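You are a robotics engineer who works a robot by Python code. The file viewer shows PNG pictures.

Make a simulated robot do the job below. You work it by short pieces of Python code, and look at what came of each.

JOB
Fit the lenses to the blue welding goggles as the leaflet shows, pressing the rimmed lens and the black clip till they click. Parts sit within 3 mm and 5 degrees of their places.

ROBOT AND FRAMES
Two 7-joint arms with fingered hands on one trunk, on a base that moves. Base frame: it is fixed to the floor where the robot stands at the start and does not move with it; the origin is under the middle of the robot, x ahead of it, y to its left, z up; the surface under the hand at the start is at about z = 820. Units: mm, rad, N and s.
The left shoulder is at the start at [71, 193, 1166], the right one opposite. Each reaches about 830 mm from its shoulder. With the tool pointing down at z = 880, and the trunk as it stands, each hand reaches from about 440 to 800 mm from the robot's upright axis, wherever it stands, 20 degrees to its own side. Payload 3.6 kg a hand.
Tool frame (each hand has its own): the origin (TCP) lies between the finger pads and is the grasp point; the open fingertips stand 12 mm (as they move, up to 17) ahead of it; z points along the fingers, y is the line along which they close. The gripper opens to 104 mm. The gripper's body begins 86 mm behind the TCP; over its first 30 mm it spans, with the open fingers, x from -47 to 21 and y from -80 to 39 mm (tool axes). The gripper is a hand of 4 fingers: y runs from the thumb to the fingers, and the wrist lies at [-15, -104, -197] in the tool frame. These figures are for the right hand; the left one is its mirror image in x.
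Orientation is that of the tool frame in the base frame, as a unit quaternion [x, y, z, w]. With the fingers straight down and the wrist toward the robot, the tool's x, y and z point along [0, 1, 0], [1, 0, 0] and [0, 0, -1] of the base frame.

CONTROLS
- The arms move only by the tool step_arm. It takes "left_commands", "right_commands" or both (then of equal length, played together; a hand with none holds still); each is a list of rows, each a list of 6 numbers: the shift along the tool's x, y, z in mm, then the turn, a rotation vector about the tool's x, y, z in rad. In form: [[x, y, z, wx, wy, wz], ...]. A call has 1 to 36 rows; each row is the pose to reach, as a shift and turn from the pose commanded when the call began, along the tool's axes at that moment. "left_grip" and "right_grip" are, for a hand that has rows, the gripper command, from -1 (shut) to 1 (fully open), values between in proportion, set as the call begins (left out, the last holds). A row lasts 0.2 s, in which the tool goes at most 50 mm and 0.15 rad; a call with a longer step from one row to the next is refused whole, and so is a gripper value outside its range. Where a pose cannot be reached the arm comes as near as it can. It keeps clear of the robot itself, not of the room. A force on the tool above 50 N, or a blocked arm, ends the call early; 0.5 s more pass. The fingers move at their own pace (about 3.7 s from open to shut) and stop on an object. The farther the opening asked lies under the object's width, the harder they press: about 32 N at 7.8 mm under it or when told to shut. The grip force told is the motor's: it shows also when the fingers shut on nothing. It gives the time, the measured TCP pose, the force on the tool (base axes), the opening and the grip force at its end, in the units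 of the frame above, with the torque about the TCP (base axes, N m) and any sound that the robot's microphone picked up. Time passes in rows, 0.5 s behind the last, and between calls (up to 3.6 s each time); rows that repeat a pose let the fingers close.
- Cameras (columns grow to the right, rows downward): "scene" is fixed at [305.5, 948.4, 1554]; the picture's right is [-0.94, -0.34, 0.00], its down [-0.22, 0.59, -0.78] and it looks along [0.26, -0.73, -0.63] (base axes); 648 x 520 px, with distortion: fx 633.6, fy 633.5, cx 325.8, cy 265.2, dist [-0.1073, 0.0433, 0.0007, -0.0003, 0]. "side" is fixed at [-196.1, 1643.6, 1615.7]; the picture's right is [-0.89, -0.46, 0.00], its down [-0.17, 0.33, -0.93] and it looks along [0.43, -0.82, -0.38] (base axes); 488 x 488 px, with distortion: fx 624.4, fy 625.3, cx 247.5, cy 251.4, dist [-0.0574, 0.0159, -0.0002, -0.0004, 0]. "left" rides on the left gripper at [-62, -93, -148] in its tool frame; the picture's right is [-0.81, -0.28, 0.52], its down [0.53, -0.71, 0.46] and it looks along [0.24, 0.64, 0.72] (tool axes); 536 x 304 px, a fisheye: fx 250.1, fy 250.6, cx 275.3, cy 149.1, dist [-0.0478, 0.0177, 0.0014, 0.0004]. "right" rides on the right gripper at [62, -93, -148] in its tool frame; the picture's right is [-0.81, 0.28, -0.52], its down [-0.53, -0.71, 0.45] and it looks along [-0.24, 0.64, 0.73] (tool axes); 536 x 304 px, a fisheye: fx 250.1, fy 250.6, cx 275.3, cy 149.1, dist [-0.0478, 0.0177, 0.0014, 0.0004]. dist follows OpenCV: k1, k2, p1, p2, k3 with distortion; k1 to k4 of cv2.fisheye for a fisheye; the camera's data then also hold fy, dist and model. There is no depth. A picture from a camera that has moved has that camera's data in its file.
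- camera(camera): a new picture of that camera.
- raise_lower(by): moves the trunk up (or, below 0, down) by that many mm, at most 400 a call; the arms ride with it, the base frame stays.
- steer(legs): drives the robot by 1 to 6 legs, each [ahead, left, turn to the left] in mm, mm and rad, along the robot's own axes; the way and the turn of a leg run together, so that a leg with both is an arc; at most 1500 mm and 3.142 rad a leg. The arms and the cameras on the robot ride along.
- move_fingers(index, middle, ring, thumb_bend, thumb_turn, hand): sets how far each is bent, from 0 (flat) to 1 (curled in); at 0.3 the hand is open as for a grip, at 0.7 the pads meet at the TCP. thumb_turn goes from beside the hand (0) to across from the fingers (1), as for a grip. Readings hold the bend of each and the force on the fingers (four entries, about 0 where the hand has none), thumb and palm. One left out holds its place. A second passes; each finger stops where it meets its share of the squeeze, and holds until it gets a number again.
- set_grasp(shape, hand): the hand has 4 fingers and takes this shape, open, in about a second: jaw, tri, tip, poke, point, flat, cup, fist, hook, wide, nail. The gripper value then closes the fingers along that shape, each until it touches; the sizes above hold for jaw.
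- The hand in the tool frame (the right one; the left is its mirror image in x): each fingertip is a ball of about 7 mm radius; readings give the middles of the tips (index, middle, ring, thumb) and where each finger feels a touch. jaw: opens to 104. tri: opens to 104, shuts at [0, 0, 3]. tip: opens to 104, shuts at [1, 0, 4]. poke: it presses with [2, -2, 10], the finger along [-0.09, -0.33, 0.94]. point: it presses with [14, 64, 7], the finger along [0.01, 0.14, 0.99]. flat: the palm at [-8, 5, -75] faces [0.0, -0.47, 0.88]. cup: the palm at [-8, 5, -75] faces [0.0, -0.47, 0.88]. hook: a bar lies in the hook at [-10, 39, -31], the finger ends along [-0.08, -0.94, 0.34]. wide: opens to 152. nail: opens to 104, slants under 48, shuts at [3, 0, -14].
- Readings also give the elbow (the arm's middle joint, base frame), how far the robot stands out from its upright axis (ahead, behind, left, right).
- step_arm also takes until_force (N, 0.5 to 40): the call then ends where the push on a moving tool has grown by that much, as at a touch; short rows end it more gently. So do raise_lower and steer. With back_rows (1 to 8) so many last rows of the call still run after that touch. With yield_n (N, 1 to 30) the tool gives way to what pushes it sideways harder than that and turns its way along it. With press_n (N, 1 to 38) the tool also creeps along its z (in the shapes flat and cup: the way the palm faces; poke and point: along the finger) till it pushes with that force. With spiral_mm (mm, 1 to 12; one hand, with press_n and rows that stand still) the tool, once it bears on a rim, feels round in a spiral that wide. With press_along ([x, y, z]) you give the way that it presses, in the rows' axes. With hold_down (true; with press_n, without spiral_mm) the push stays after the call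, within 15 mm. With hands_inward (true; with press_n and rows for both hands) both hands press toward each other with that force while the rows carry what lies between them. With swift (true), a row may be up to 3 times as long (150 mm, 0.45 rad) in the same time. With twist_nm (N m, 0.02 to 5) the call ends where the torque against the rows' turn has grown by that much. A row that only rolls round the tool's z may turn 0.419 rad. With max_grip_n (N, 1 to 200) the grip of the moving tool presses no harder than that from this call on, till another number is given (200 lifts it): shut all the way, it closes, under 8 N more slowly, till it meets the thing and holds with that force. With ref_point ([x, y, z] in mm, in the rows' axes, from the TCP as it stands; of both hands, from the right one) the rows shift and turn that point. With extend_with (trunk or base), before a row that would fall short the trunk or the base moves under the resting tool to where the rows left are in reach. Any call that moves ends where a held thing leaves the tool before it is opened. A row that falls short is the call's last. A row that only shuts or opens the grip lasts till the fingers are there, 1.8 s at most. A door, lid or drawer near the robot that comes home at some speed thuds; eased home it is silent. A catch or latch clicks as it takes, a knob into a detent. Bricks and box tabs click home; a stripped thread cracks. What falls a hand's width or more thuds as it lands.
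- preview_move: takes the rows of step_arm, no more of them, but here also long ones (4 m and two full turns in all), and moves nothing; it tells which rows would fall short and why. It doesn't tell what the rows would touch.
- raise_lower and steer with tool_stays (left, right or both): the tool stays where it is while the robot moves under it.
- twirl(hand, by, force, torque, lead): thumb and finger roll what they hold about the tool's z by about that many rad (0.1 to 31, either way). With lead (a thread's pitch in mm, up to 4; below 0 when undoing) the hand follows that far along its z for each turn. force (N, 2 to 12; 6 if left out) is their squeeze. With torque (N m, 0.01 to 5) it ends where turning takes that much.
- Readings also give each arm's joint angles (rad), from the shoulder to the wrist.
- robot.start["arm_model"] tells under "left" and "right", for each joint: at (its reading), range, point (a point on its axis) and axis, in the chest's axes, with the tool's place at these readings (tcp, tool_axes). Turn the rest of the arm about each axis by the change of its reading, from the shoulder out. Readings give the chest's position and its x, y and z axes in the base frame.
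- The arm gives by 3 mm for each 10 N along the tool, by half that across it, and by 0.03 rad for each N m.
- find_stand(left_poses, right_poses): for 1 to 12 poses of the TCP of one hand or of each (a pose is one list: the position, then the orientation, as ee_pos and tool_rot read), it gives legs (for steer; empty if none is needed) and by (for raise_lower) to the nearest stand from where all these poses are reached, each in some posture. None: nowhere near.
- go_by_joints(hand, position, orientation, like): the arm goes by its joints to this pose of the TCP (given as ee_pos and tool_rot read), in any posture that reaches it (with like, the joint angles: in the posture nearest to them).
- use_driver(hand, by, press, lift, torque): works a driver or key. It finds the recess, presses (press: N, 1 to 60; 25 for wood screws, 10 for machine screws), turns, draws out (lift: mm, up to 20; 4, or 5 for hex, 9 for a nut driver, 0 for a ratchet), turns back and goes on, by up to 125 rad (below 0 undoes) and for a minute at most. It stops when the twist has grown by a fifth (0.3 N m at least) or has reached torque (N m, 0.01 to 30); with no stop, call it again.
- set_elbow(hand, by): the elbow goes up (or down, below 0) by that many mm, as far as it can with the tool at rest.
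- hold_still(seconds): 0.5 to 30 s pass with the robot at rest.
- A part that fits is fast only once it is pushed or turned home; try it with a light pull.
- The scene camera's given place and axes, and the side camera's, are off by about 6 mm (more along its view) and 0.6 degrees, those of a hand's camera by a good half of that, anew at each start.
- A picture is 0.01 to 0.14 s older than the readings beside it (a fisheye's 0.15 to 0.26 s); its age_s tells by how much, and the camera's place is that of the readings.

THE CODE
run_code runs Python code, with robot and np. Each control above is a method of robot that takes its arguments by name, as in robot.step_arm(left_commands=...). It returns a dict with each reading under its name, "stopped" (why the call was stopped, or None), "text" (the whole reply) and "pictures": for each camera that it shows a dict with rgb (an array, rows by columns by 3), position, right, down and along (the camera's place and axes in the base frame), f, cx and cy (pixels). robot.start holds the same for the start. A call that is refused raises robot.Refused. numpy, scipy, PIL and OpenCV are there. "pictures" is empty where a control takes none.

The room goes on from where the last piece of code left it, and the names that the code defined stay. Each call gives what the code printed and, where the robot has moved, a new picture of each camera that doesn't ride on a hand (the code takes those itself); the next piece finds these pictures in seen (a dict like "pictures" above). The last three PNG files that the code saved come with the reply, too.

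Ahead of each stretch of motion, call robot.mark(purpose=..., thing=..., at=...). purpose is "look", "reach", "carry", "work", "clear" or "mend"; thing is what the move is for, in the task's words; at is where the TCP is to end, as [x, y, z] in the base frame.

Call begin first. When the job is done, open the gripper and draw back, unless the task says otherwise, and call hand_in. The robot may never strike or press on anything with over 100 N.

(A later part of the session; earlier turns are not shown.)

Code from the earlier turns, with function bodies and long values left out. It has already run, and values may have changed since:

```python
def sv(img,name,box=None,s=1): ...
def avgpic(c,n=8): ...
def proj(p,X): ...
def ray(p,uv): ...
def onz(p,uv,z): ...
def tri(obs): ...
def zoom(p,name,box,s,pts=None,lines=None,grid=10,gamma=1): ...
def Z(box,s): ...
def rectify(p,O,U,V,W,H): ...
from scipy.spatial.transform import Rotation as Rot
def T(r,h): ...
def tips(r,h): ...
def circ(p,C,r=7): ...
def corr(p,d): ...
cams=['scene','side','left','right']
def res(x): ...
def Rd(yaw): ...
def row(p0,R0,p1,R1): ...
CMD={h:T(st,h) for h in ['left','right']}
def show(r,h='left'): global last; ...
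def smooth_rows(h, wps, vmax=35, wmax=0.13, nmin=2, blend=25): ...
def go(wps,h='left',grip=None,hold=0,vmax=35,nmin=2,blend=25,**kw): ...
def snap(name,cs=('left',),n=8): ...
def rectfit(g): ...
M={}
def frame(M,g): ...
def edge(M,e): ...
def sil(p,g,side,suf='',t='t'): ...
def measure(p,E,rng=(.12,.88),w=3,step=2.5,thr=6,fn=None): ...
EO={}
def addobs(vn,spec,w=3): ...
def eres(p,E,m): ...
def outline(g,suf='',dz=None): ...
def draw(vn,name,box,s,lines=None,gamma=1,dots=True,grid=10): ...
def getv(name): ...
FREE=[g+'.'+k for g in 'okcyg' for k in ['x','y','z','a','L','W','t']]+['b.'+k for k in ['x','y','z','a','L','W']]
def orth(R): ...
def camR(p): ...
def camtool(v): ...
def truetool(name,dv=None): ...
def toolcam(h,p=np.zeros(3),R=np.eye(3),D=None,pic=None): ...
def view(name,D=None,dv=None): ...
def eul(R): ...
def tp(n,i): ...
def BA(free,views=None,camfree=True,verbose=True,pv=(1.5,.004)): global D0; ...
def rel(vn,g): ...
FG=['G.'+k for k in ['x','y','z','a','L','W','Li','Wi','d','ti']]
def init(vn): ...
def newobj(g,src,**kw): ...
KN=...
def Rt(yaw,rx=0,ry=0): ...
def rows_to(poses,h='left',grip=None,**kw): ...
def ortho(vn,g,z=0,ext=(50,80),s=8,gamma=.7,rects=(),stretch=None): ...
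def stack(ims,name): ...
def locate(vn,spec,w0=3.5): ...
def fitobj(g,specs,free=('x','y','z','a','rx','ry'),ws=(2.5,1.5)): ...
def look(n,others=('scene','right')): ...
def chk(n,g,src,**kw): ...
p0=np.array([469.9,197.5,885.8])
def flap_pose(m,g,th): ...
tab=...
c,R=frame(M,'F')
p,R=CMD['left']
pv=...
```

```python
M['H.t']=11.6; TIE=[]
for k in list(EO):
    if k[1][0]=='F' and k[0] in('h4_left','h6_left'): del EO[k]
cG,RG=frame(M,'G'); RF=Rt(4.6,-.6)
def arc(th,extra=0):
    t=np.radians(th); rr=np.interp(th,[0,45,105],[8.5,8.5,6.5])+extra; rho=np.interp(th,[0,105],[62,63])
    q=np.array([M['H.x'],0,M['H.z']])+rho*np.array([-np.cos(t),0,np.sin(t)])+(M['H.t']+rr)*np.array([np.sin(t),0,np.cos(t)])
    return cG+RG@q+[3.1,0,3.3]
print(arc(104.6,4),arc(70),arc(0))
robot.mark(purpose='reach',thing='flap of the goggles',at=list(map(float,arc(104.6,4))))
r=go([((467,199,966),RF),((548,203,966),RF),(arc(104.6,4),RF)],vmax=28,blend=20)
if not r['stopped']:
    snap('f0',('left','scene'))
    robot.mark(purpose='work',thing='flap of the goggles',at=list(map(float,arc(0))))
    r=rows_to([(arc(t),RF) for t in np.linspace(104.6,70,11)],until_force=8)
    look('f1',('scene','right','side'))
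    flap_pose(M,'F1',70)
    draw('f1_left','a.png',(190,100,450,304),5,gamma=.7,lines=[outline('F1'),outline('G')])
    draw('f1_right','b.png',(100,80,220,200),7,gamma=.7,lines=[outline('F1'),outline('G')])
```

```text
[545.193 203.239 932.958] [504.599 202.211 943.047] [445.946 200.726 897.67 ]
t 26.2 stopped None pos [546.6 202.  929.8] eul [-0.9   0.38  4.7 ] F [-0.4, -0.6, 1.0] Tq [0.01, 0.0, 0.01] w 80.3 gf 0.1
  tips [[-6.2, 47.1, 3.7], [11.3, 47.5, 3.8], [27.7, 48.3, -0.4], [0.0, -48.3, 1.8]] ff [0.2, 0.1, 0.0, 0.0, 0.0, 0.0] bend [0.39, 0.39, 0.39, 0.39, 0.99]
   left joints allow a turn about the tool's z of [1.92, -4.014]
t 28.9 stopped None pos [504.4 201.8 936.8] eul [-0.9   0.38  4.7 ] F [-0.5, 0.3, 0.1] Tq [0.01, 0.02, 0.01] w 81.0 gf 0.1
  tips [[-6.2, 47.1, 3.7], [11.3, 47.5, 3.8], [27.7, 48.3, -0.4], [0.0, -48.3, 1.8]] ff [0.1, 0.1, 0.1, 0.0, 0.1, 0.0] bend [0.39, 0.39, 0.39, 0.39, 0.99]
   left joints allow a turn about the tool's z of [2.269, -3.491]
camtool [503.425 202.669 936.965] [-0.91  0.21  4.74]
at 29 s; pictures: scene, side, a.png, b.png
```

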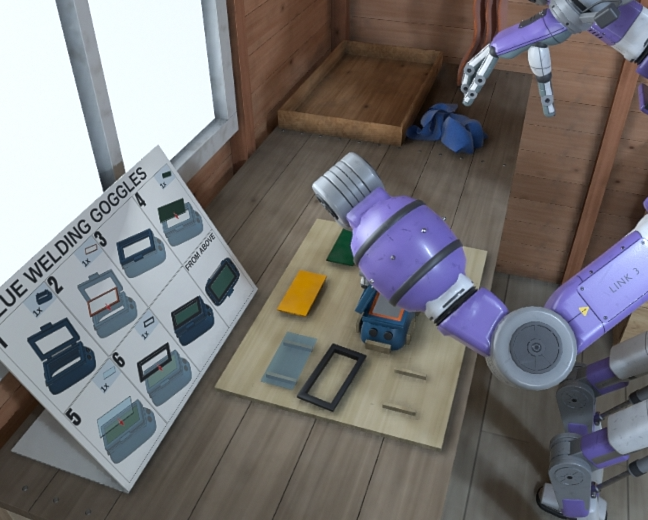

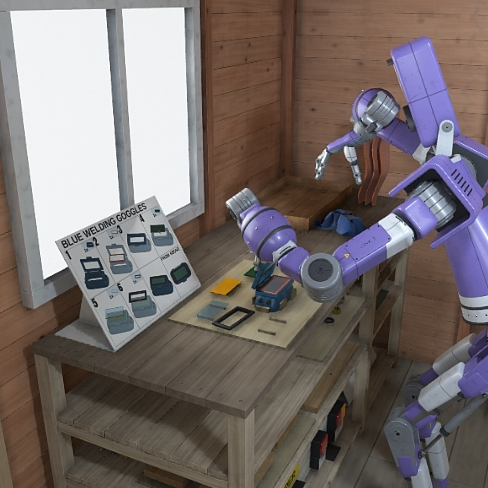

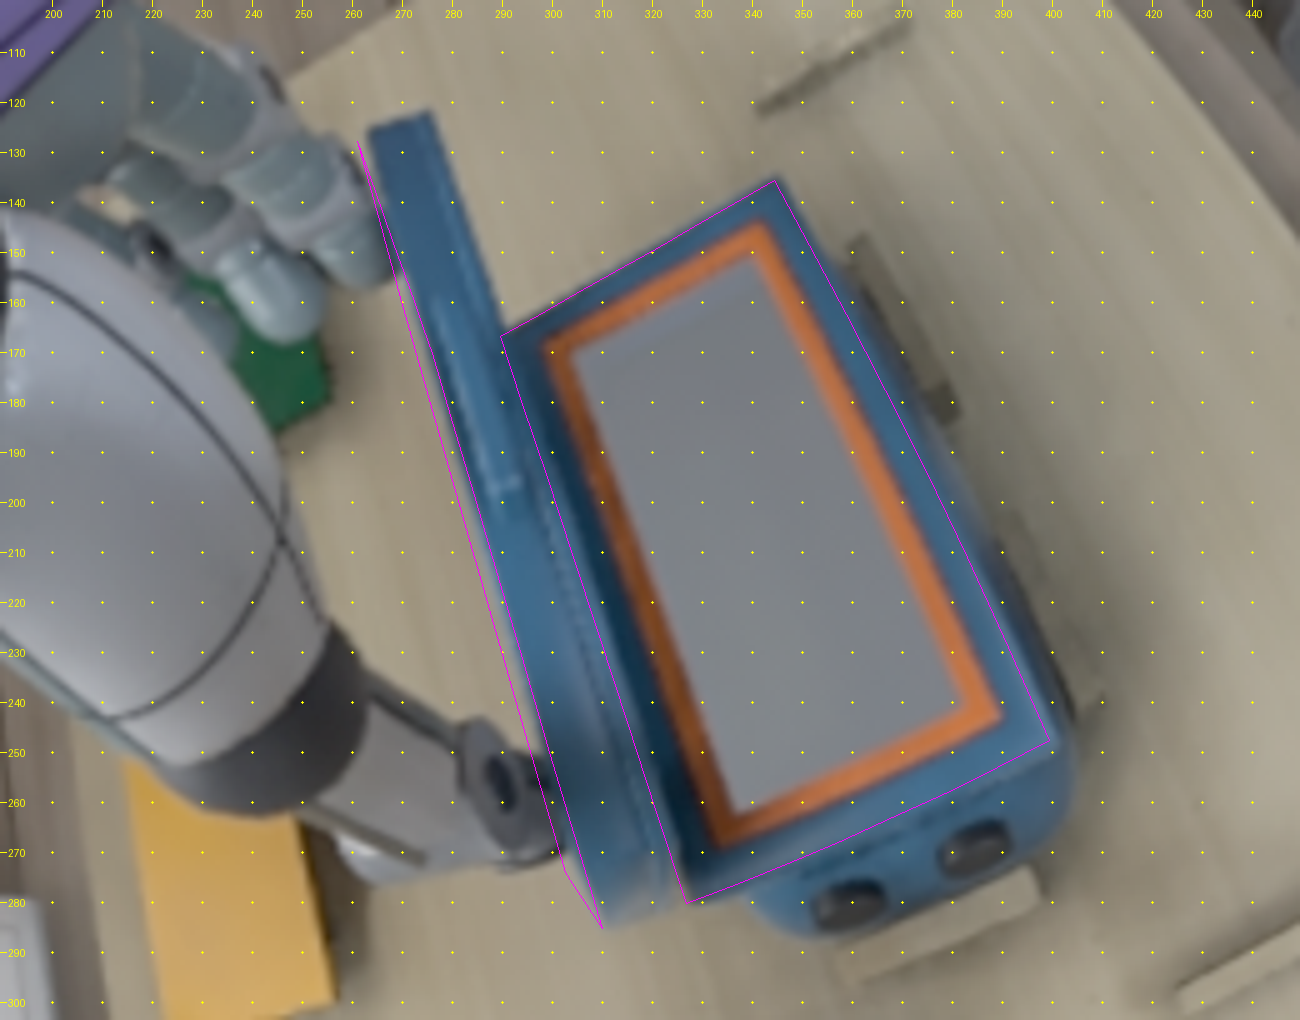

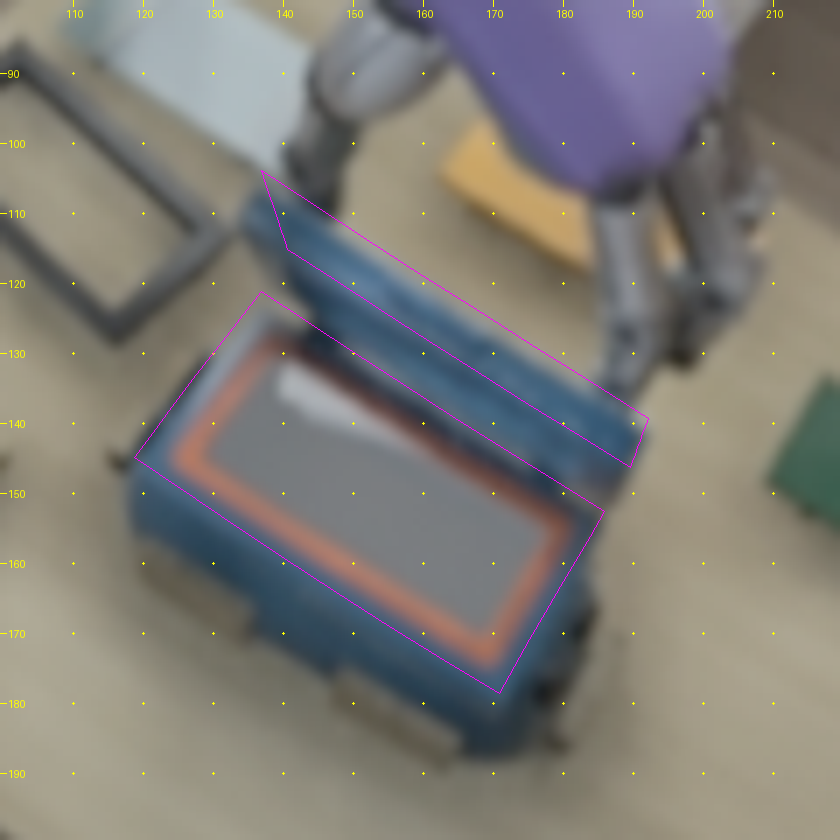

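```python
locate('f1_left',[('b:n',.03,.6),('b:r',.03,.45),'G:r::'])
p,R=truetool('f1_left'); CMD['left']=(p,Rt(4.65,-.85,.25))
r=rows_to([(arc(t,-1.5*t/70),RF) for t in np.r_[np.linspace(66,6,16),4,2.5,1.5,.7,0,-.7,-1.4,-2]],until_force=4)
look('f2',('scene','right','side'))
flap_pose(M,'F2',0)
locate('f2_left',[('b:n',.03,.8),('b:r',.03,.42)])
draw('f2_left','a.png',(190,100,400,304),6,gamma=.7,lines=[outline('F2')])
draw('f2_side','b.png',(238,248,310,320),12,gamma=.7,lines=[outline('F2')])
draw('f2_scene','c.png',(340,260,430,360),10,gamma=.7,lines=[outline('F2')])
```

```text
f1_left true [504.1 202.6 936.4] [-0.86  0.27  4.67] -ee [-0.3  0.8 -0.4] [ 1.  -2.  -0.5] -cam [ 0.6 -0.1 -0.6] [ 0.8  1.  -1.2]

t 34.4 stopped stopped in row 24 (left hand): the force on the tool changed by as much as was asked; the commanded pose now lies on the row's line, as far along as the tool got pos [444.8 200.7 899.3] eul [-0.12 -0.22  4.82] F [0.5, -0.4, 0.0] Tq [-0.01, -0.01, -0.01] w 78.9 gf 0.2
  tips [[-6.2, 47.7, 3.7], [11.3, 47.5, 3.8], [27.7, 48.3, -0.4], [0.0, -48.3, 1.8]] ff [0.0, 0.0, 0.1, 0.0, 0.2, 0.1] bend [0.39, 0.39, 0.39, 0.4, 0.99]
   left joints allow a turn about the tool's z of [2.618, -1.92]
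   stopped in row 24 (left hand) the force on the tool changed by as much as was asked; the commanded pose now lies on the row's line, as far along as the tool got
camtool [445.883 199.485 899.279] [-0.26 -0.23  4.71]
f2_left true [445.9 200.4 898.9] [-0.16 -0.25  4.69] -ee [ 1.1 -0.3 -0.4] [-0.5 -0.5 -2.2] -cam [-0.   0.9 -0.4] [ 1.9 -0.1 -0.4]
at 34 s; pictures: scene, side, a.png, b.png, c.png
```

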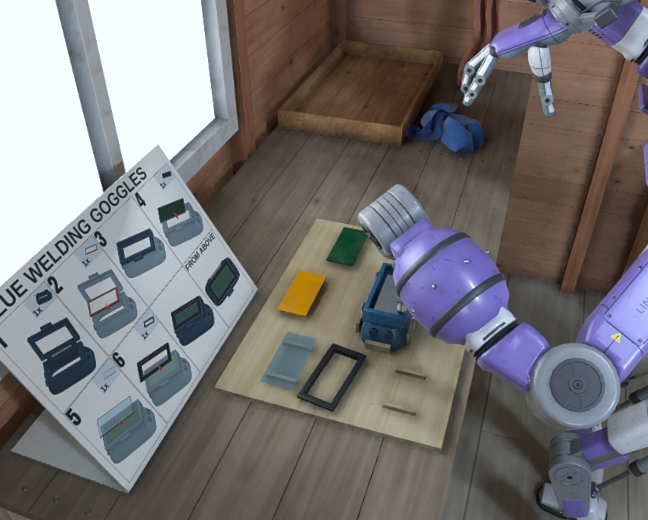

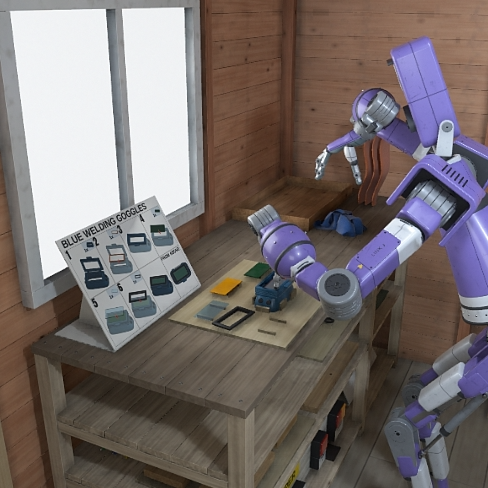

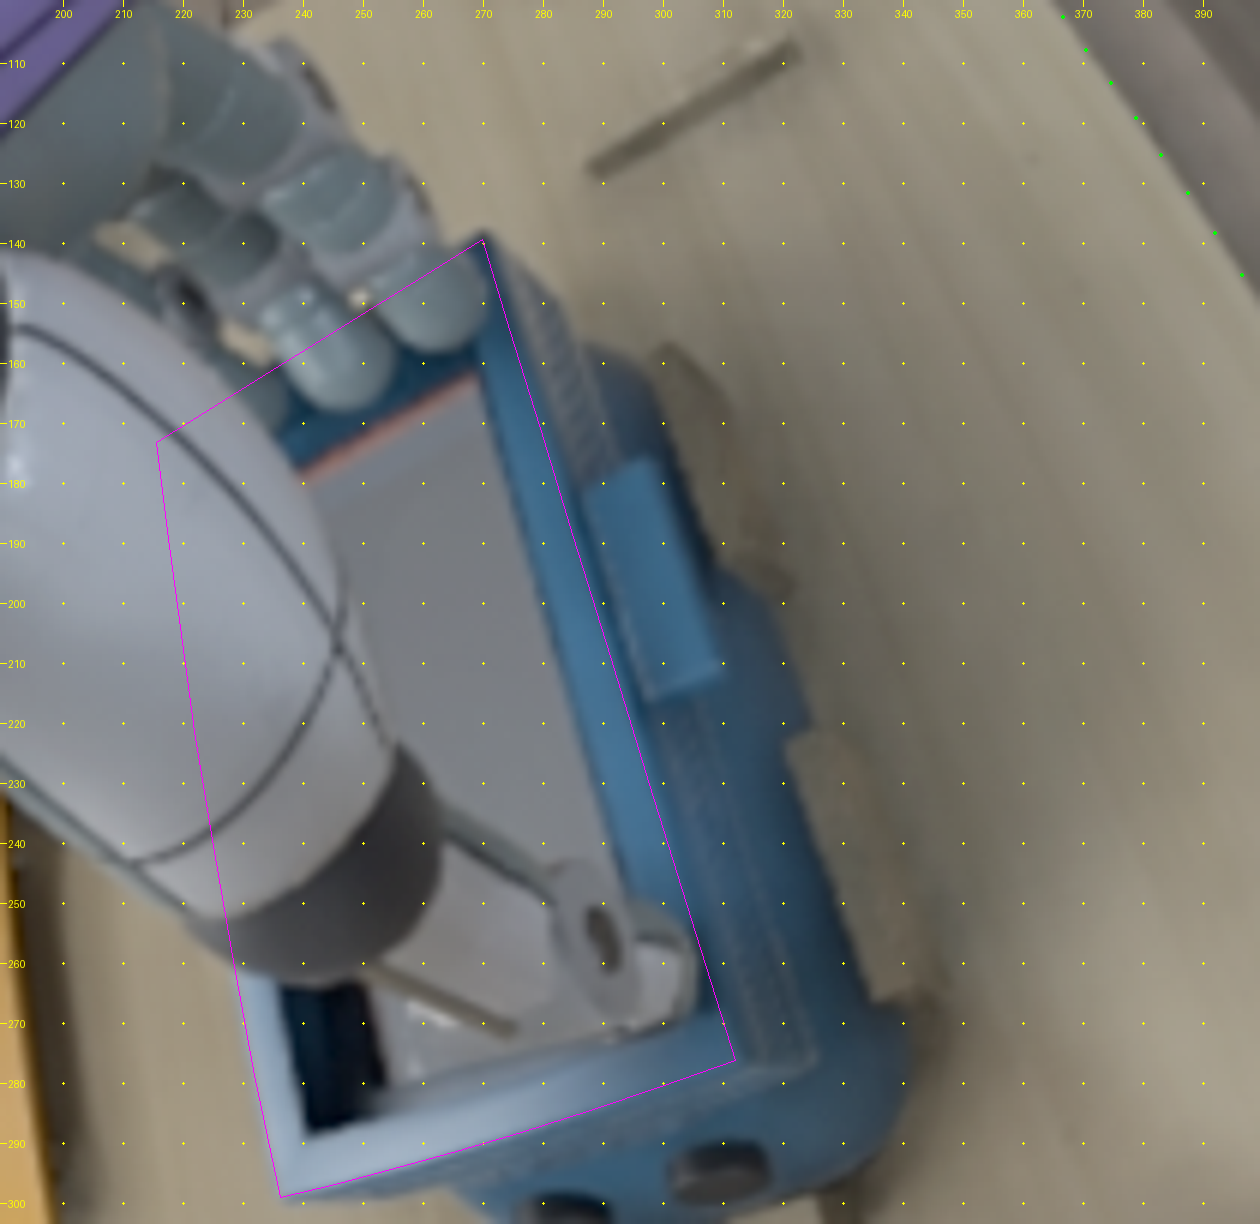

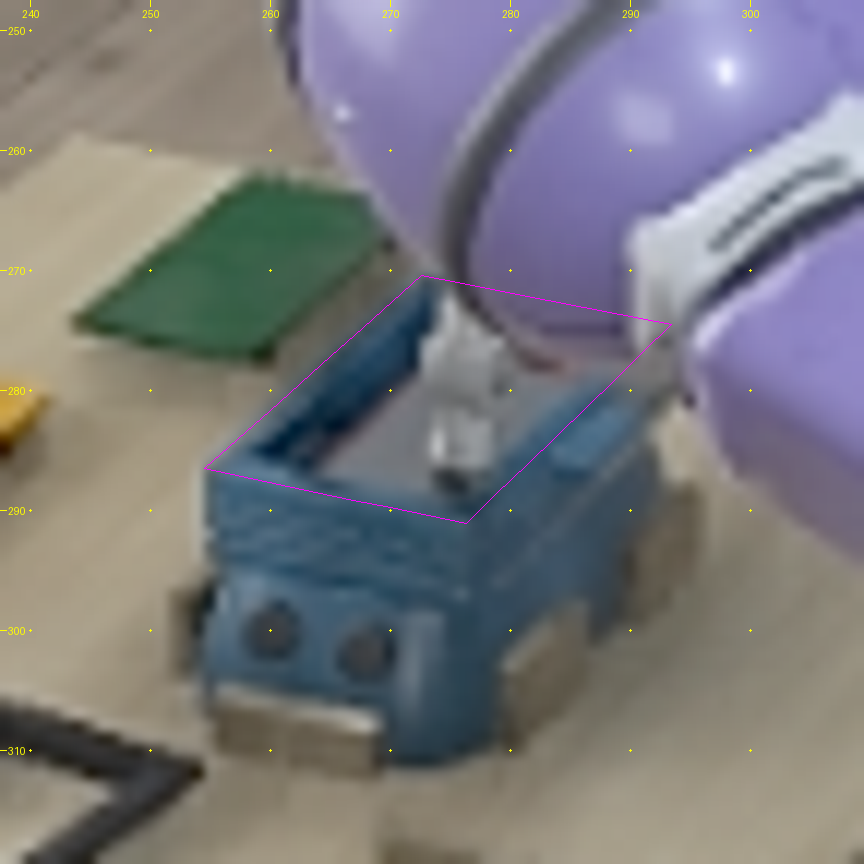

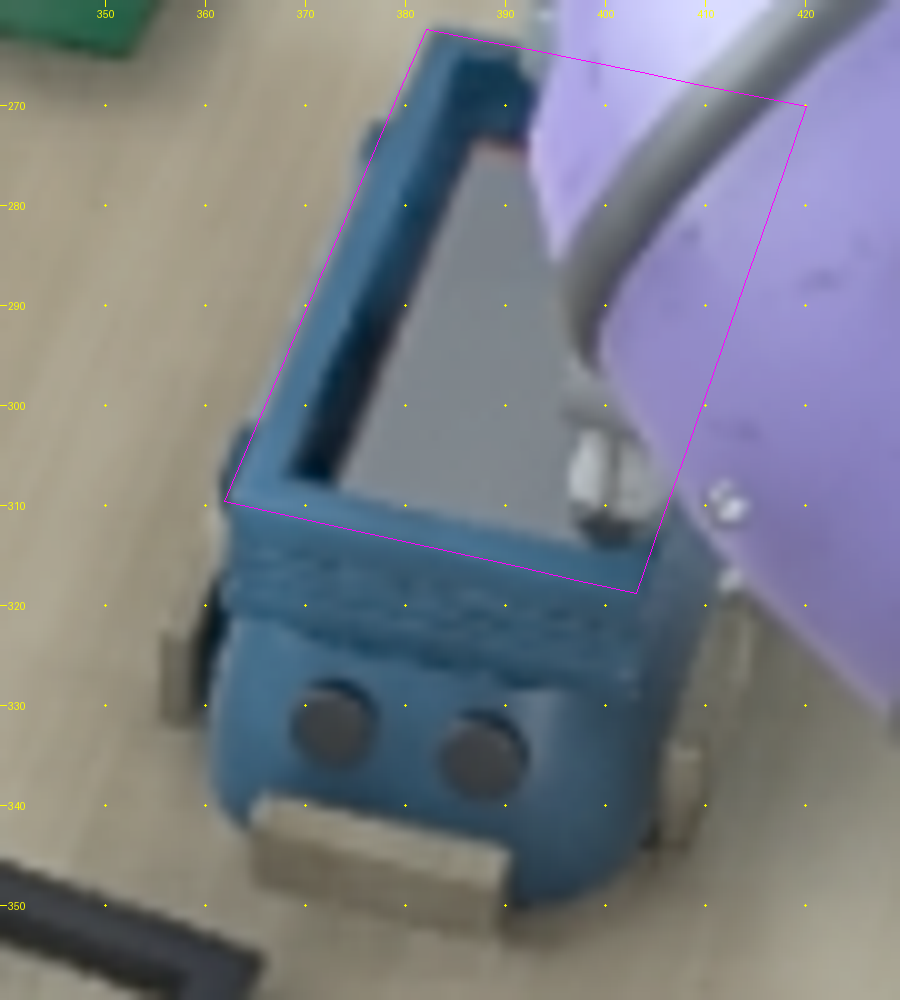

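```python
p,R=truetool('f2_left'); CMD['left']=(p,Rt(4.62,-.15,-.2))
robot.mark(purpose='reach',thing='green lens',at=[592.8,54,840])
r=go([((450,198,930),Rd(10)),((585,62,925),Rd(85)),((592.8,54,885),Rd(91.45))],vmax=35,blend=30)
if not r['stopped']:
    show(robot.set_grasp(shape='tri',hand='left'))
    look('g1',('scene','right','side'))
    draw('g1_left','a.png',(150,0,536,304),4,gamma=.7,lines=[outline(g) for g in 'gby'])
    draw('g1_scene','b.png',(320,200,440,360),8,gamma=.7,lines=[outline('F2')])
    sv(view('g1_right')['rgb'],'c.png',None,2)
```

```text
t 37.9 stopped None pos [594.6  53.8 883.9] eul [ 0.08  0.08 91.78] F [-0.2, 0.0, 0.4] Tq [0.02, 0.04, -0.05] w 79.2 gf 0.2
  tips [[-6.2, 47.7, 3.7], [11.3, 47.5, 3.8], [27.7, 48.3, -0.4], [0.0, -48.3, 1.8]] ff [0.0, 0.1, 0.0, 0.0, 0.0, 0.0] bend [0.39, 0.39, 0.39, 0.4, 0.98]
   left joints allow a turn about the tool's z of [2.094, -0.873]
t 38.8 stopped None pos [594.5  53.9 884.2] eul [ 0.08  0.08 91.78] F [-0.2, 0.7, -0.1] Tq [0.03, 0.01, -0.01] w 101.6 gf 0.0
  tips [[-8.1, 58.4, 3.5], [8.8, 58.1, 4.1], [26.1, -6.0, -52.8], [-0.7, -59.4, 1.9]] ff [0.1, 0.1, 0.0, 0.1, 0.0, 0.0] bend [0.32, 0.3, 0.93, 0.33, 0.97]
camtool [594.192  56.675 883.602] [ 0.02  0.15 91.6 ]
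at 39 s; pictures: scene, side, a.png, b.png, c.png
```

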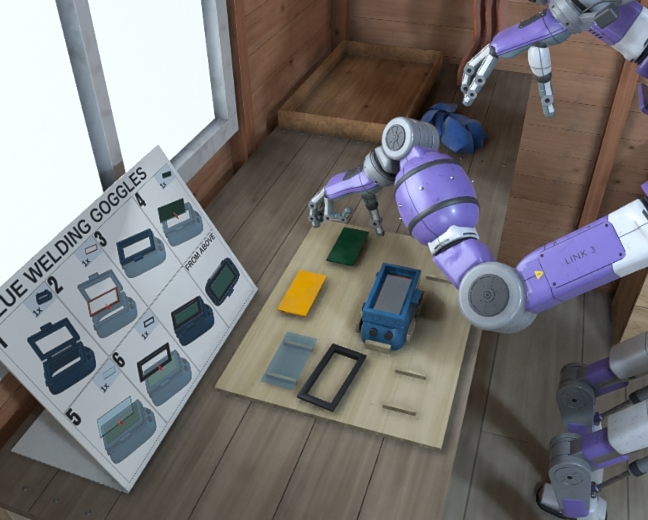

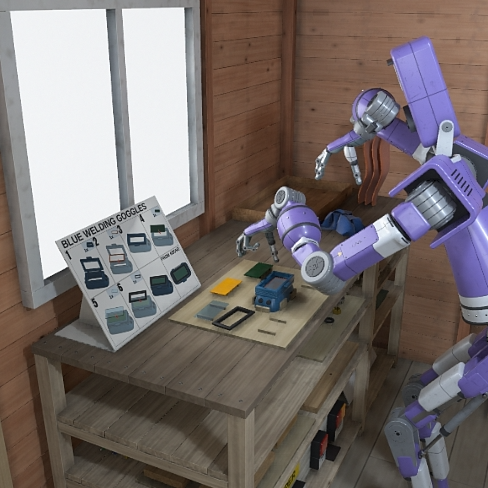

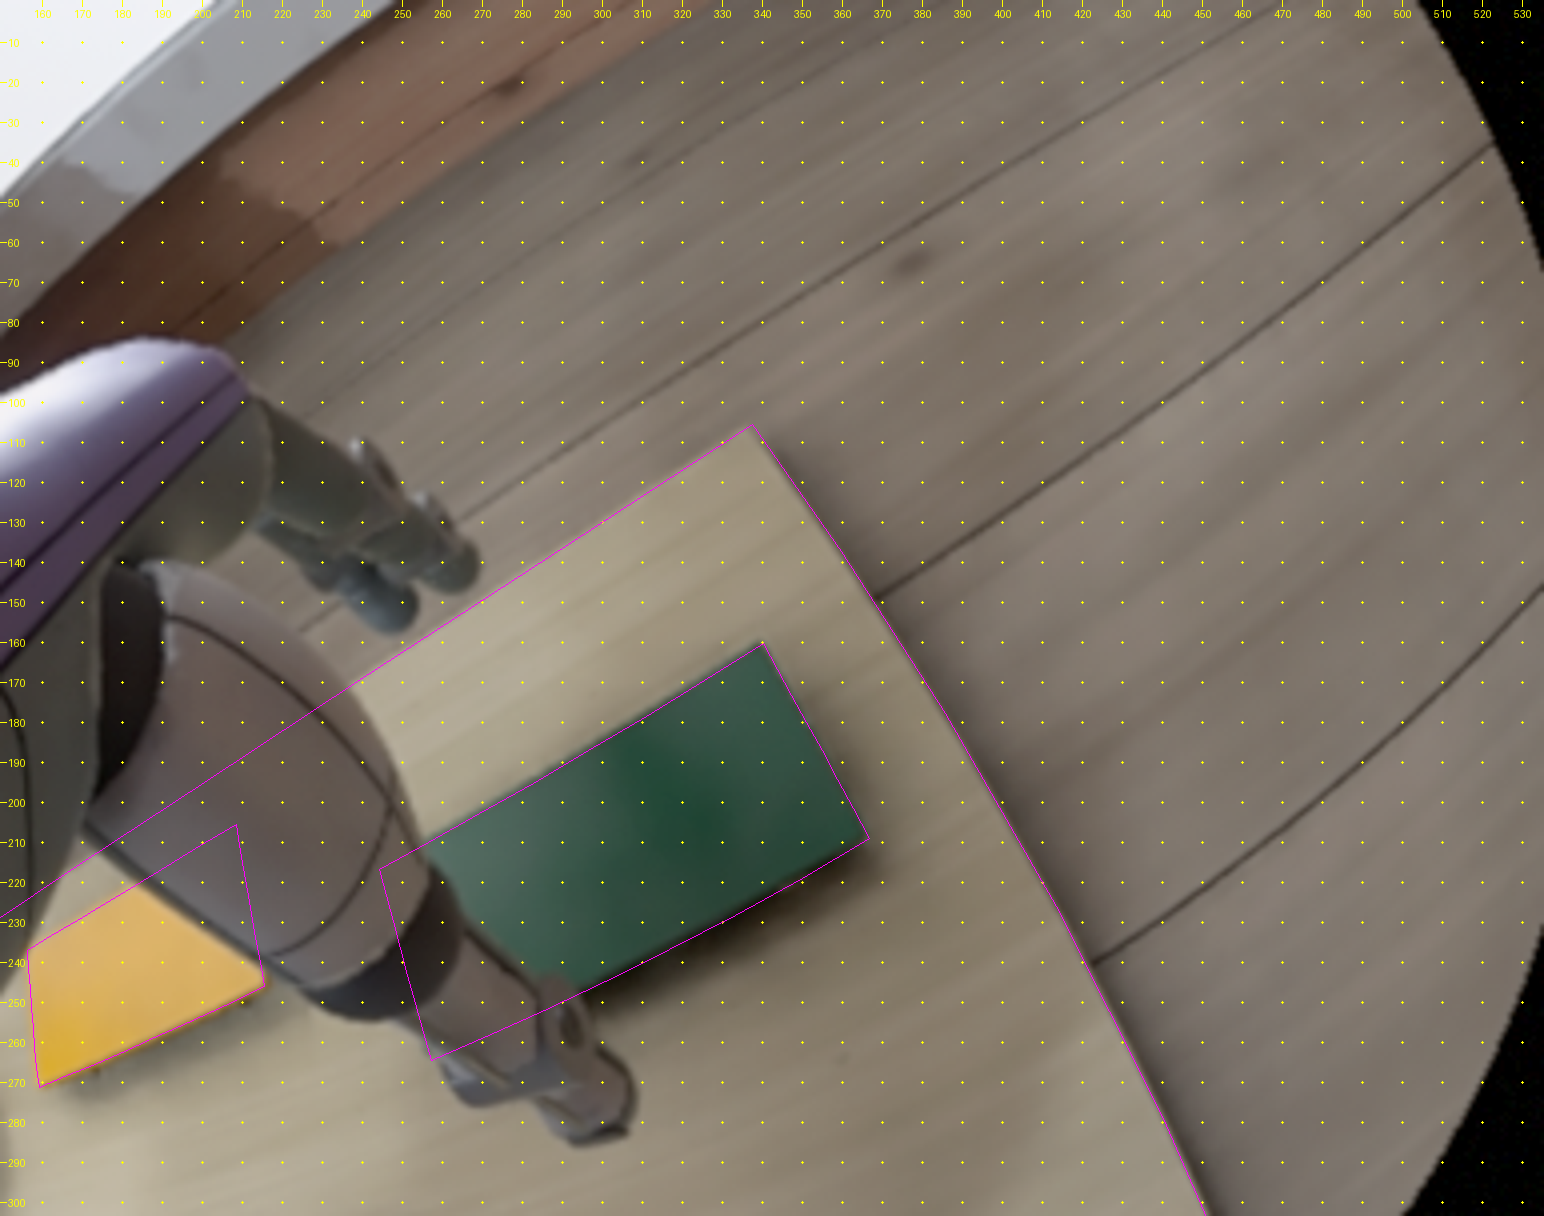

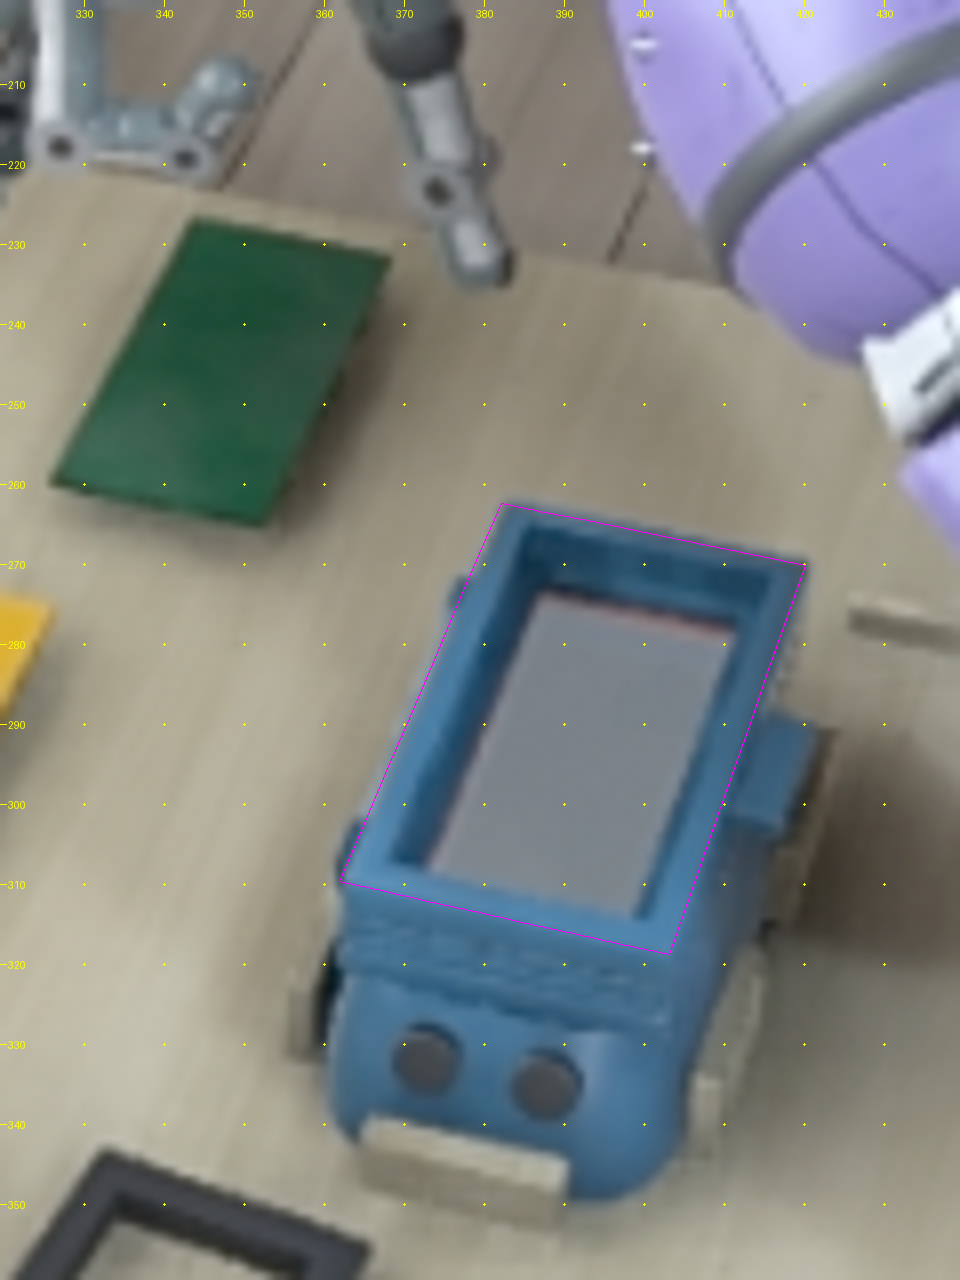

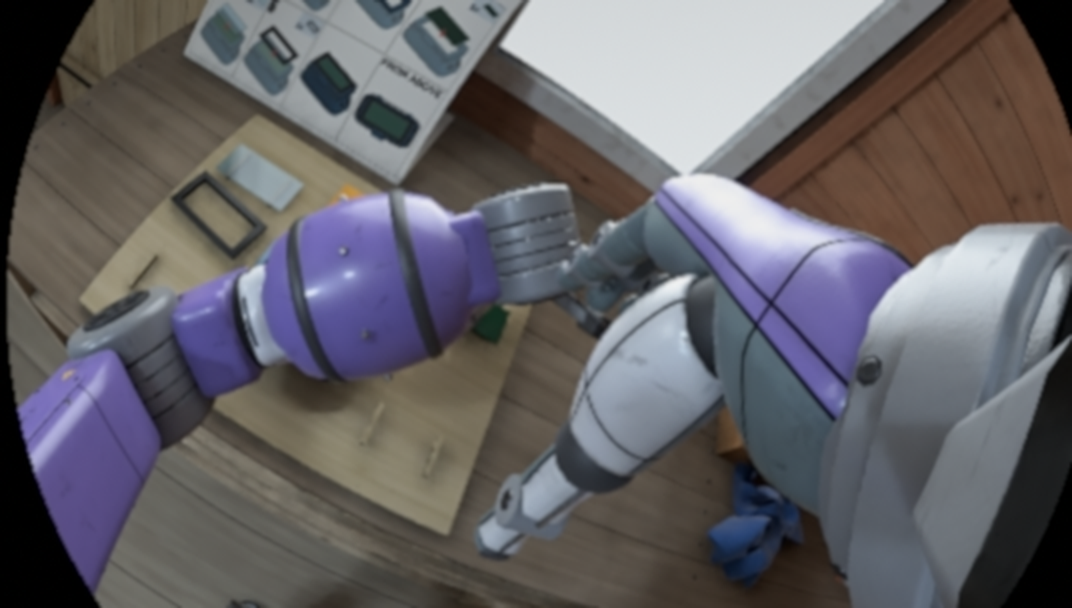

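```python
newobj('P','F2',Lp=109.5,Wp=52.5); M['P.ry']=0
locate('g1_left',[('b:f',.02,.3),('b:r',.5,.97),('g:f',.08,.8),'g:r',('y:n',.1,.9),'y:l'])
for w in (2,1.5):
    addobs('g1_scene',['P:r::',('P:f::',.22,.78),'P:r:p:',('P:f:p:',.1,.9),('P:l:p:',.1,.95),'g:nflr'],w=w*.75)
    addobs('f2_left',[('P:f::',.82,.97),('P:f:p:',.86,.98),('P:l:p:',.8,.97),('P:r::',.02,.08)],w=w)
    addobs('g1_side',['P:r::',('P:f::',.22,.78)],w=1.2)
    addobs('g1_left',[('g:n::',.1,.65)],w=1.5)
    if w==2:
        KN+=[('g1_left','g1_left',tp('g1_left',i),np.array(uv),.6) for i,uv in [(0,(261.2,139.7)),(1,(246,150))]]
        KN+=[('g1_scene','g1_left',tp('g1_left',3),np.array((378.6,230.6)),.7)]
    CON=[lambda m:(m['G.L']-m['G.W']-57)/.3,lambda m:(m['G.Li']-m['G.Wi']-57)/1.,lambda m:(m['P.L']-m['P.W']-57)/.3,lambda m:(m['P.Lp']-m['P.Wp']-57)/.2,lambda m:(m['P.L']-m['G.L'])/.3,lambda m:(m['P.z']-m['G.z']-11.7)/.4]
    FP=['P.'+k for k in ['x','y','z','a','L','W','Lp','Wp']]
    CV=['s0_'+c for c in cams]+['h1_left','h1_scene','h1_side','h2_left','h2_scene','h4_left','h4_scene','h5_left','f2_left','g1_left','g1_scene','g1_side']
    BA(FREE+FG+FP+['o1.'+k for k in 'xyza'],views=CV,verbose=w==1.5,pv=(1.2,.003))
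rel('g1_left','g')
stack([ortho(v,'P',rects=[(M['P.W'],M['P.L']),(M['P.Wp'],M['P.Lp'])],stretch=.7) for v in ['f2_left','g1_scene']],'a.png')
```

```text
g1_left true [593.2  55.2 884.1] [ 0.03  0.25 91.58] -ee [-1.3  1.3 -0.1] [-2.9 -0.9 -3.6] -cam [-1.  -1.4  0.5] [-1.7  0.2 -0.4]

{'scene': array([ 3.266,  1.718, -3.472,  0.   , -0.008,  0.003]), 'side': array([ 0.446,  0.548, -5.266,  0.   ,  0.   , -0.002]), 'left': array([ 3.879, -1.837,  6.414, -0.003,  0.008,  0.001]), 'right': array([-0.164,  0.467, -3.462, -0.003, -0.003,  0.002])}
f2_left true [445.8 200.1 898.1] [-0.19 -0.25  4.69] -ee [ 1.  -0.6 -1.2] [-1.1 -0.5 -2.2] -cam [-0.1  0.6 -1.2] [ 1.3 -0.2 -0.4]
g1_left true [593.6  55.6 883.8] [ 0.07  0.13 91.64] -ee [-0.9  1.7 -0.4] [-0.8 -0.2 -2.5] -cam [-0.6 -1.1  0.2] [0.4 0.9 0.7]
h1_left true [401.8 350.2 905.5] [-0.18  0.03  2.06] -ee [-0.7  3.4  0.3] [-1.1 -3.6 14. ] -cam [-1.8  0.2  1.3] [-0.6  1.3 13.8]
h2_left true [404.4 349.1 840.9] [-0.19  0.01  1.29] -ee [-0.2 -0.2 -0.1] [ 0.6  0.2 -1.5] -cam [-0.1 -0.1 -0.3] [0.6 0.5 0.5]
h4_left true [461.3 200.2 898.2] [-0.15  0.15  1.3 ] -ee [-0.2 -0.1 -0.2] [ 1.4  0.7 -1.3] -cam [-0.4 -0.1  0.5] [ 0.4  1.7 -1.1]
h5_left true [447.6 210.1 896.8] [-0.23  0.06  6.32] -ee [-0.1 -0.7 -0.8] [-0.1 -1.1 -1.8] -cam [0.4 0.4 0.6] [ 0.8 -1.1  0.1]
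s0_left true [ 350.1  465.7 1086.6] [ 0.02 -0.02 90.06] -ee [-0.3  0.5 -1. ] [-1. -1.  1.] -cam [ 0.  -0.4 -1.1] [-0.   0.7  0.2]
s0_right true [ 350.4   54.1 1161.7] [-0.1   0.01 90.01] -ee [-0.2 -0.1 -1.3] [-0.2  1.1  0.2] -cam [ 1.  -0.1  0.7] [ 0.8 -0.7 -0.6]
o.x 405.85±0.37; o.y 349.45±0.41; o.z 838.34±0.62; o.a 1.46±0.18; o.L 108.26±0.40; o.W 50.94±0.26; o.t 0.96±0.68; k.x 513.67±0.37; k.y 360.90±0.37; k.z 834.84±0.62; k.a -6.27±0.28; k.L 117.96±0.52; k.W 58.80±0.48; k.t 3.68±0.77; c.x 586.06±0.47; c.y 354.83±0.47; c.z 836.41±0.65; c.a 1.34±0.33; c.L 108.64±0.45; c.W 50.40±0.42; c.t 0.72±0.48; y.x 624.55±0.43; y.y 205.81±0.64; y.z 838.20±0.68; y.a 1.42±0.32; y.L 107.26±0.84; y.W 50.62±0.49; y.t 0.83±0.83; g.x 593.49±0.41; g.y 54.49±0.57; g.z 837.59±0.54; g.a 1.56±0.26; g.L 107.58±0.44; g.W 50.78±0.25; g.t 2.90±0.32; b.x 509.42±0.30; b.y 202.69±0.39; b.z 826.81±0.49; b.a 1.49±0.09; b.L 459.95±0.76; b.W 340.40±0.63; G.x 469.44±0.30; G.y 201.76±0.35; G.z 874.25±0.55; G.a 1.73±0.39; G.L 122.70±0.60; G.W 65.70±0.67; G.Li 98.38±0.64; G.Wi 42.21±0.50; G.d 2.69±0.75; G.ti 12.04±0.64; P.x 468.65±0.33; P.y 200.41±0.67; P.z 886.00±0.63; P.a 1.66±0.30; P.L 122.76±0.54; P.W 65.74±0.54; P.Lp 109.52±0.48; P.Wp 52.53±0.50; o1.x 451.00±0.37; o1.y 210.26±0.60; o1.z 877.75±0.63; o1.a 6.15±0.19
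  off ('s0_right', ('G', 'f', 'i', 'ti'), (0.15, 0.7)) 0.61 7
  off ('g1_scene', ('g', 'n', '', 't'), (0.12, 0.88)) 0.52 8
g in tool [-1.02 -0.12 46.18] ang [ 0.04  0.16 90.07]
at 39 s; pictures: a.png
```

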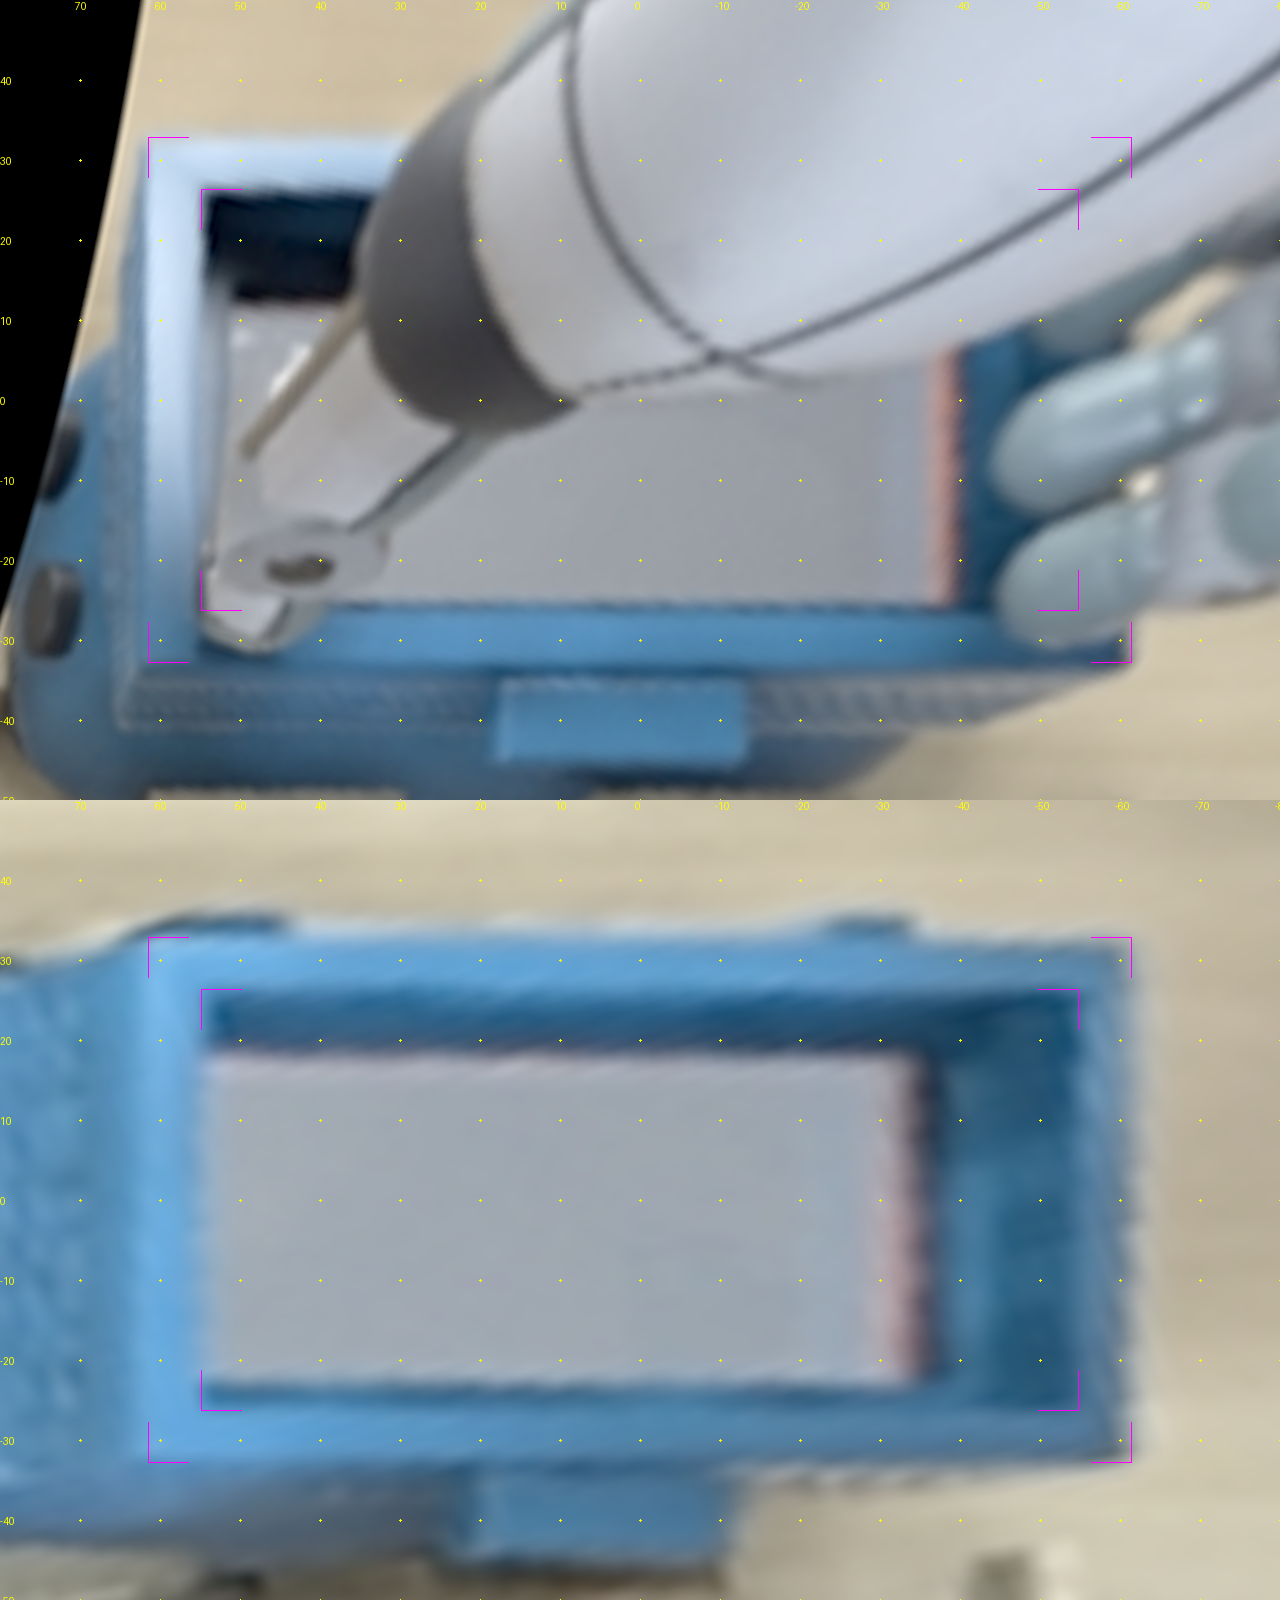

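```python
def sync(vn): CMD['left']=truetool(vn)
sync('g1_left')
robot.mark(purpose='reach',thing='green lens',at=[593.5,54.5,839.2])
r=go([((593.5,54.5,839.6),Rt(91.55,-1.))],grip=0.19,vmax=11)
look('g2',('scene',))
locate('g2_left',[('b:f',.02,.17),('b:r',.5,.97),('g:f',.06,.3),'g:r',('g:n::',.06,.35),('y:n',.3,.9),('y:l',.1,.6)])
rel('g2_left','g')
def tipsw(vn): p,R=truetool(vn); return p+np.array(getv(vn)['r']['left_fingertips'])@R.T
draw('g2_left','a.png',(130,70,400,304),5,gamma=.7,lines=[outline(g) for g in 'gby']+[circ(view('g2_left'),c) for c in tipsw('g2_left')[[0,1,3]]])
draw('g2_scene','b.png',(300,190,390,280),11,gamma=.7,lines=[circ(view('g2_scene'),c) for c in tipsw('g2_left')])
```

```text
t 40.7 stopped None pos [595.1  52.5 842. ] eul [-1.13  0.18 91.62] F [-0.3, 0.4, 0.6] Tq [-0.02, -0.04, -0.02] w 61.2 gf 0.1
  tips [[-8.0, 37.9, 4.6], [9.1, 38.6, 4.3], [24.5, -6.8, -55.0], [-0.2, -38.5, 3.4]] ff [0.1, 0.1, 0.0, 0.0, 0.1, 0.1] bend [0.46, 0.46, 0.95, 0.47, 0.99]
   left joints allow a turn about the tool's z of [2.094, -1.745]
camtool [595.125  52.34  840.409] [-1.02  0.34 91.64]
none g2_left ('y', 'l', '', None)
none g2_left ('y', 'l', '', None)
g2_left true [594.2  52.5 841.1] [-1.1   0.29 91.57] -ee [-0.9 -0.  -0.9] [-2.   0.5 -0.8] -cam [-1.   0.1  0.7] [ 0.9 -1.3 -1.2]

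g in tool [ 2.05 -0.68  3.53] ang [ 1.09 -0.63 90.01]
at 41 s; pictures: scene, side, a.png, b.png
```

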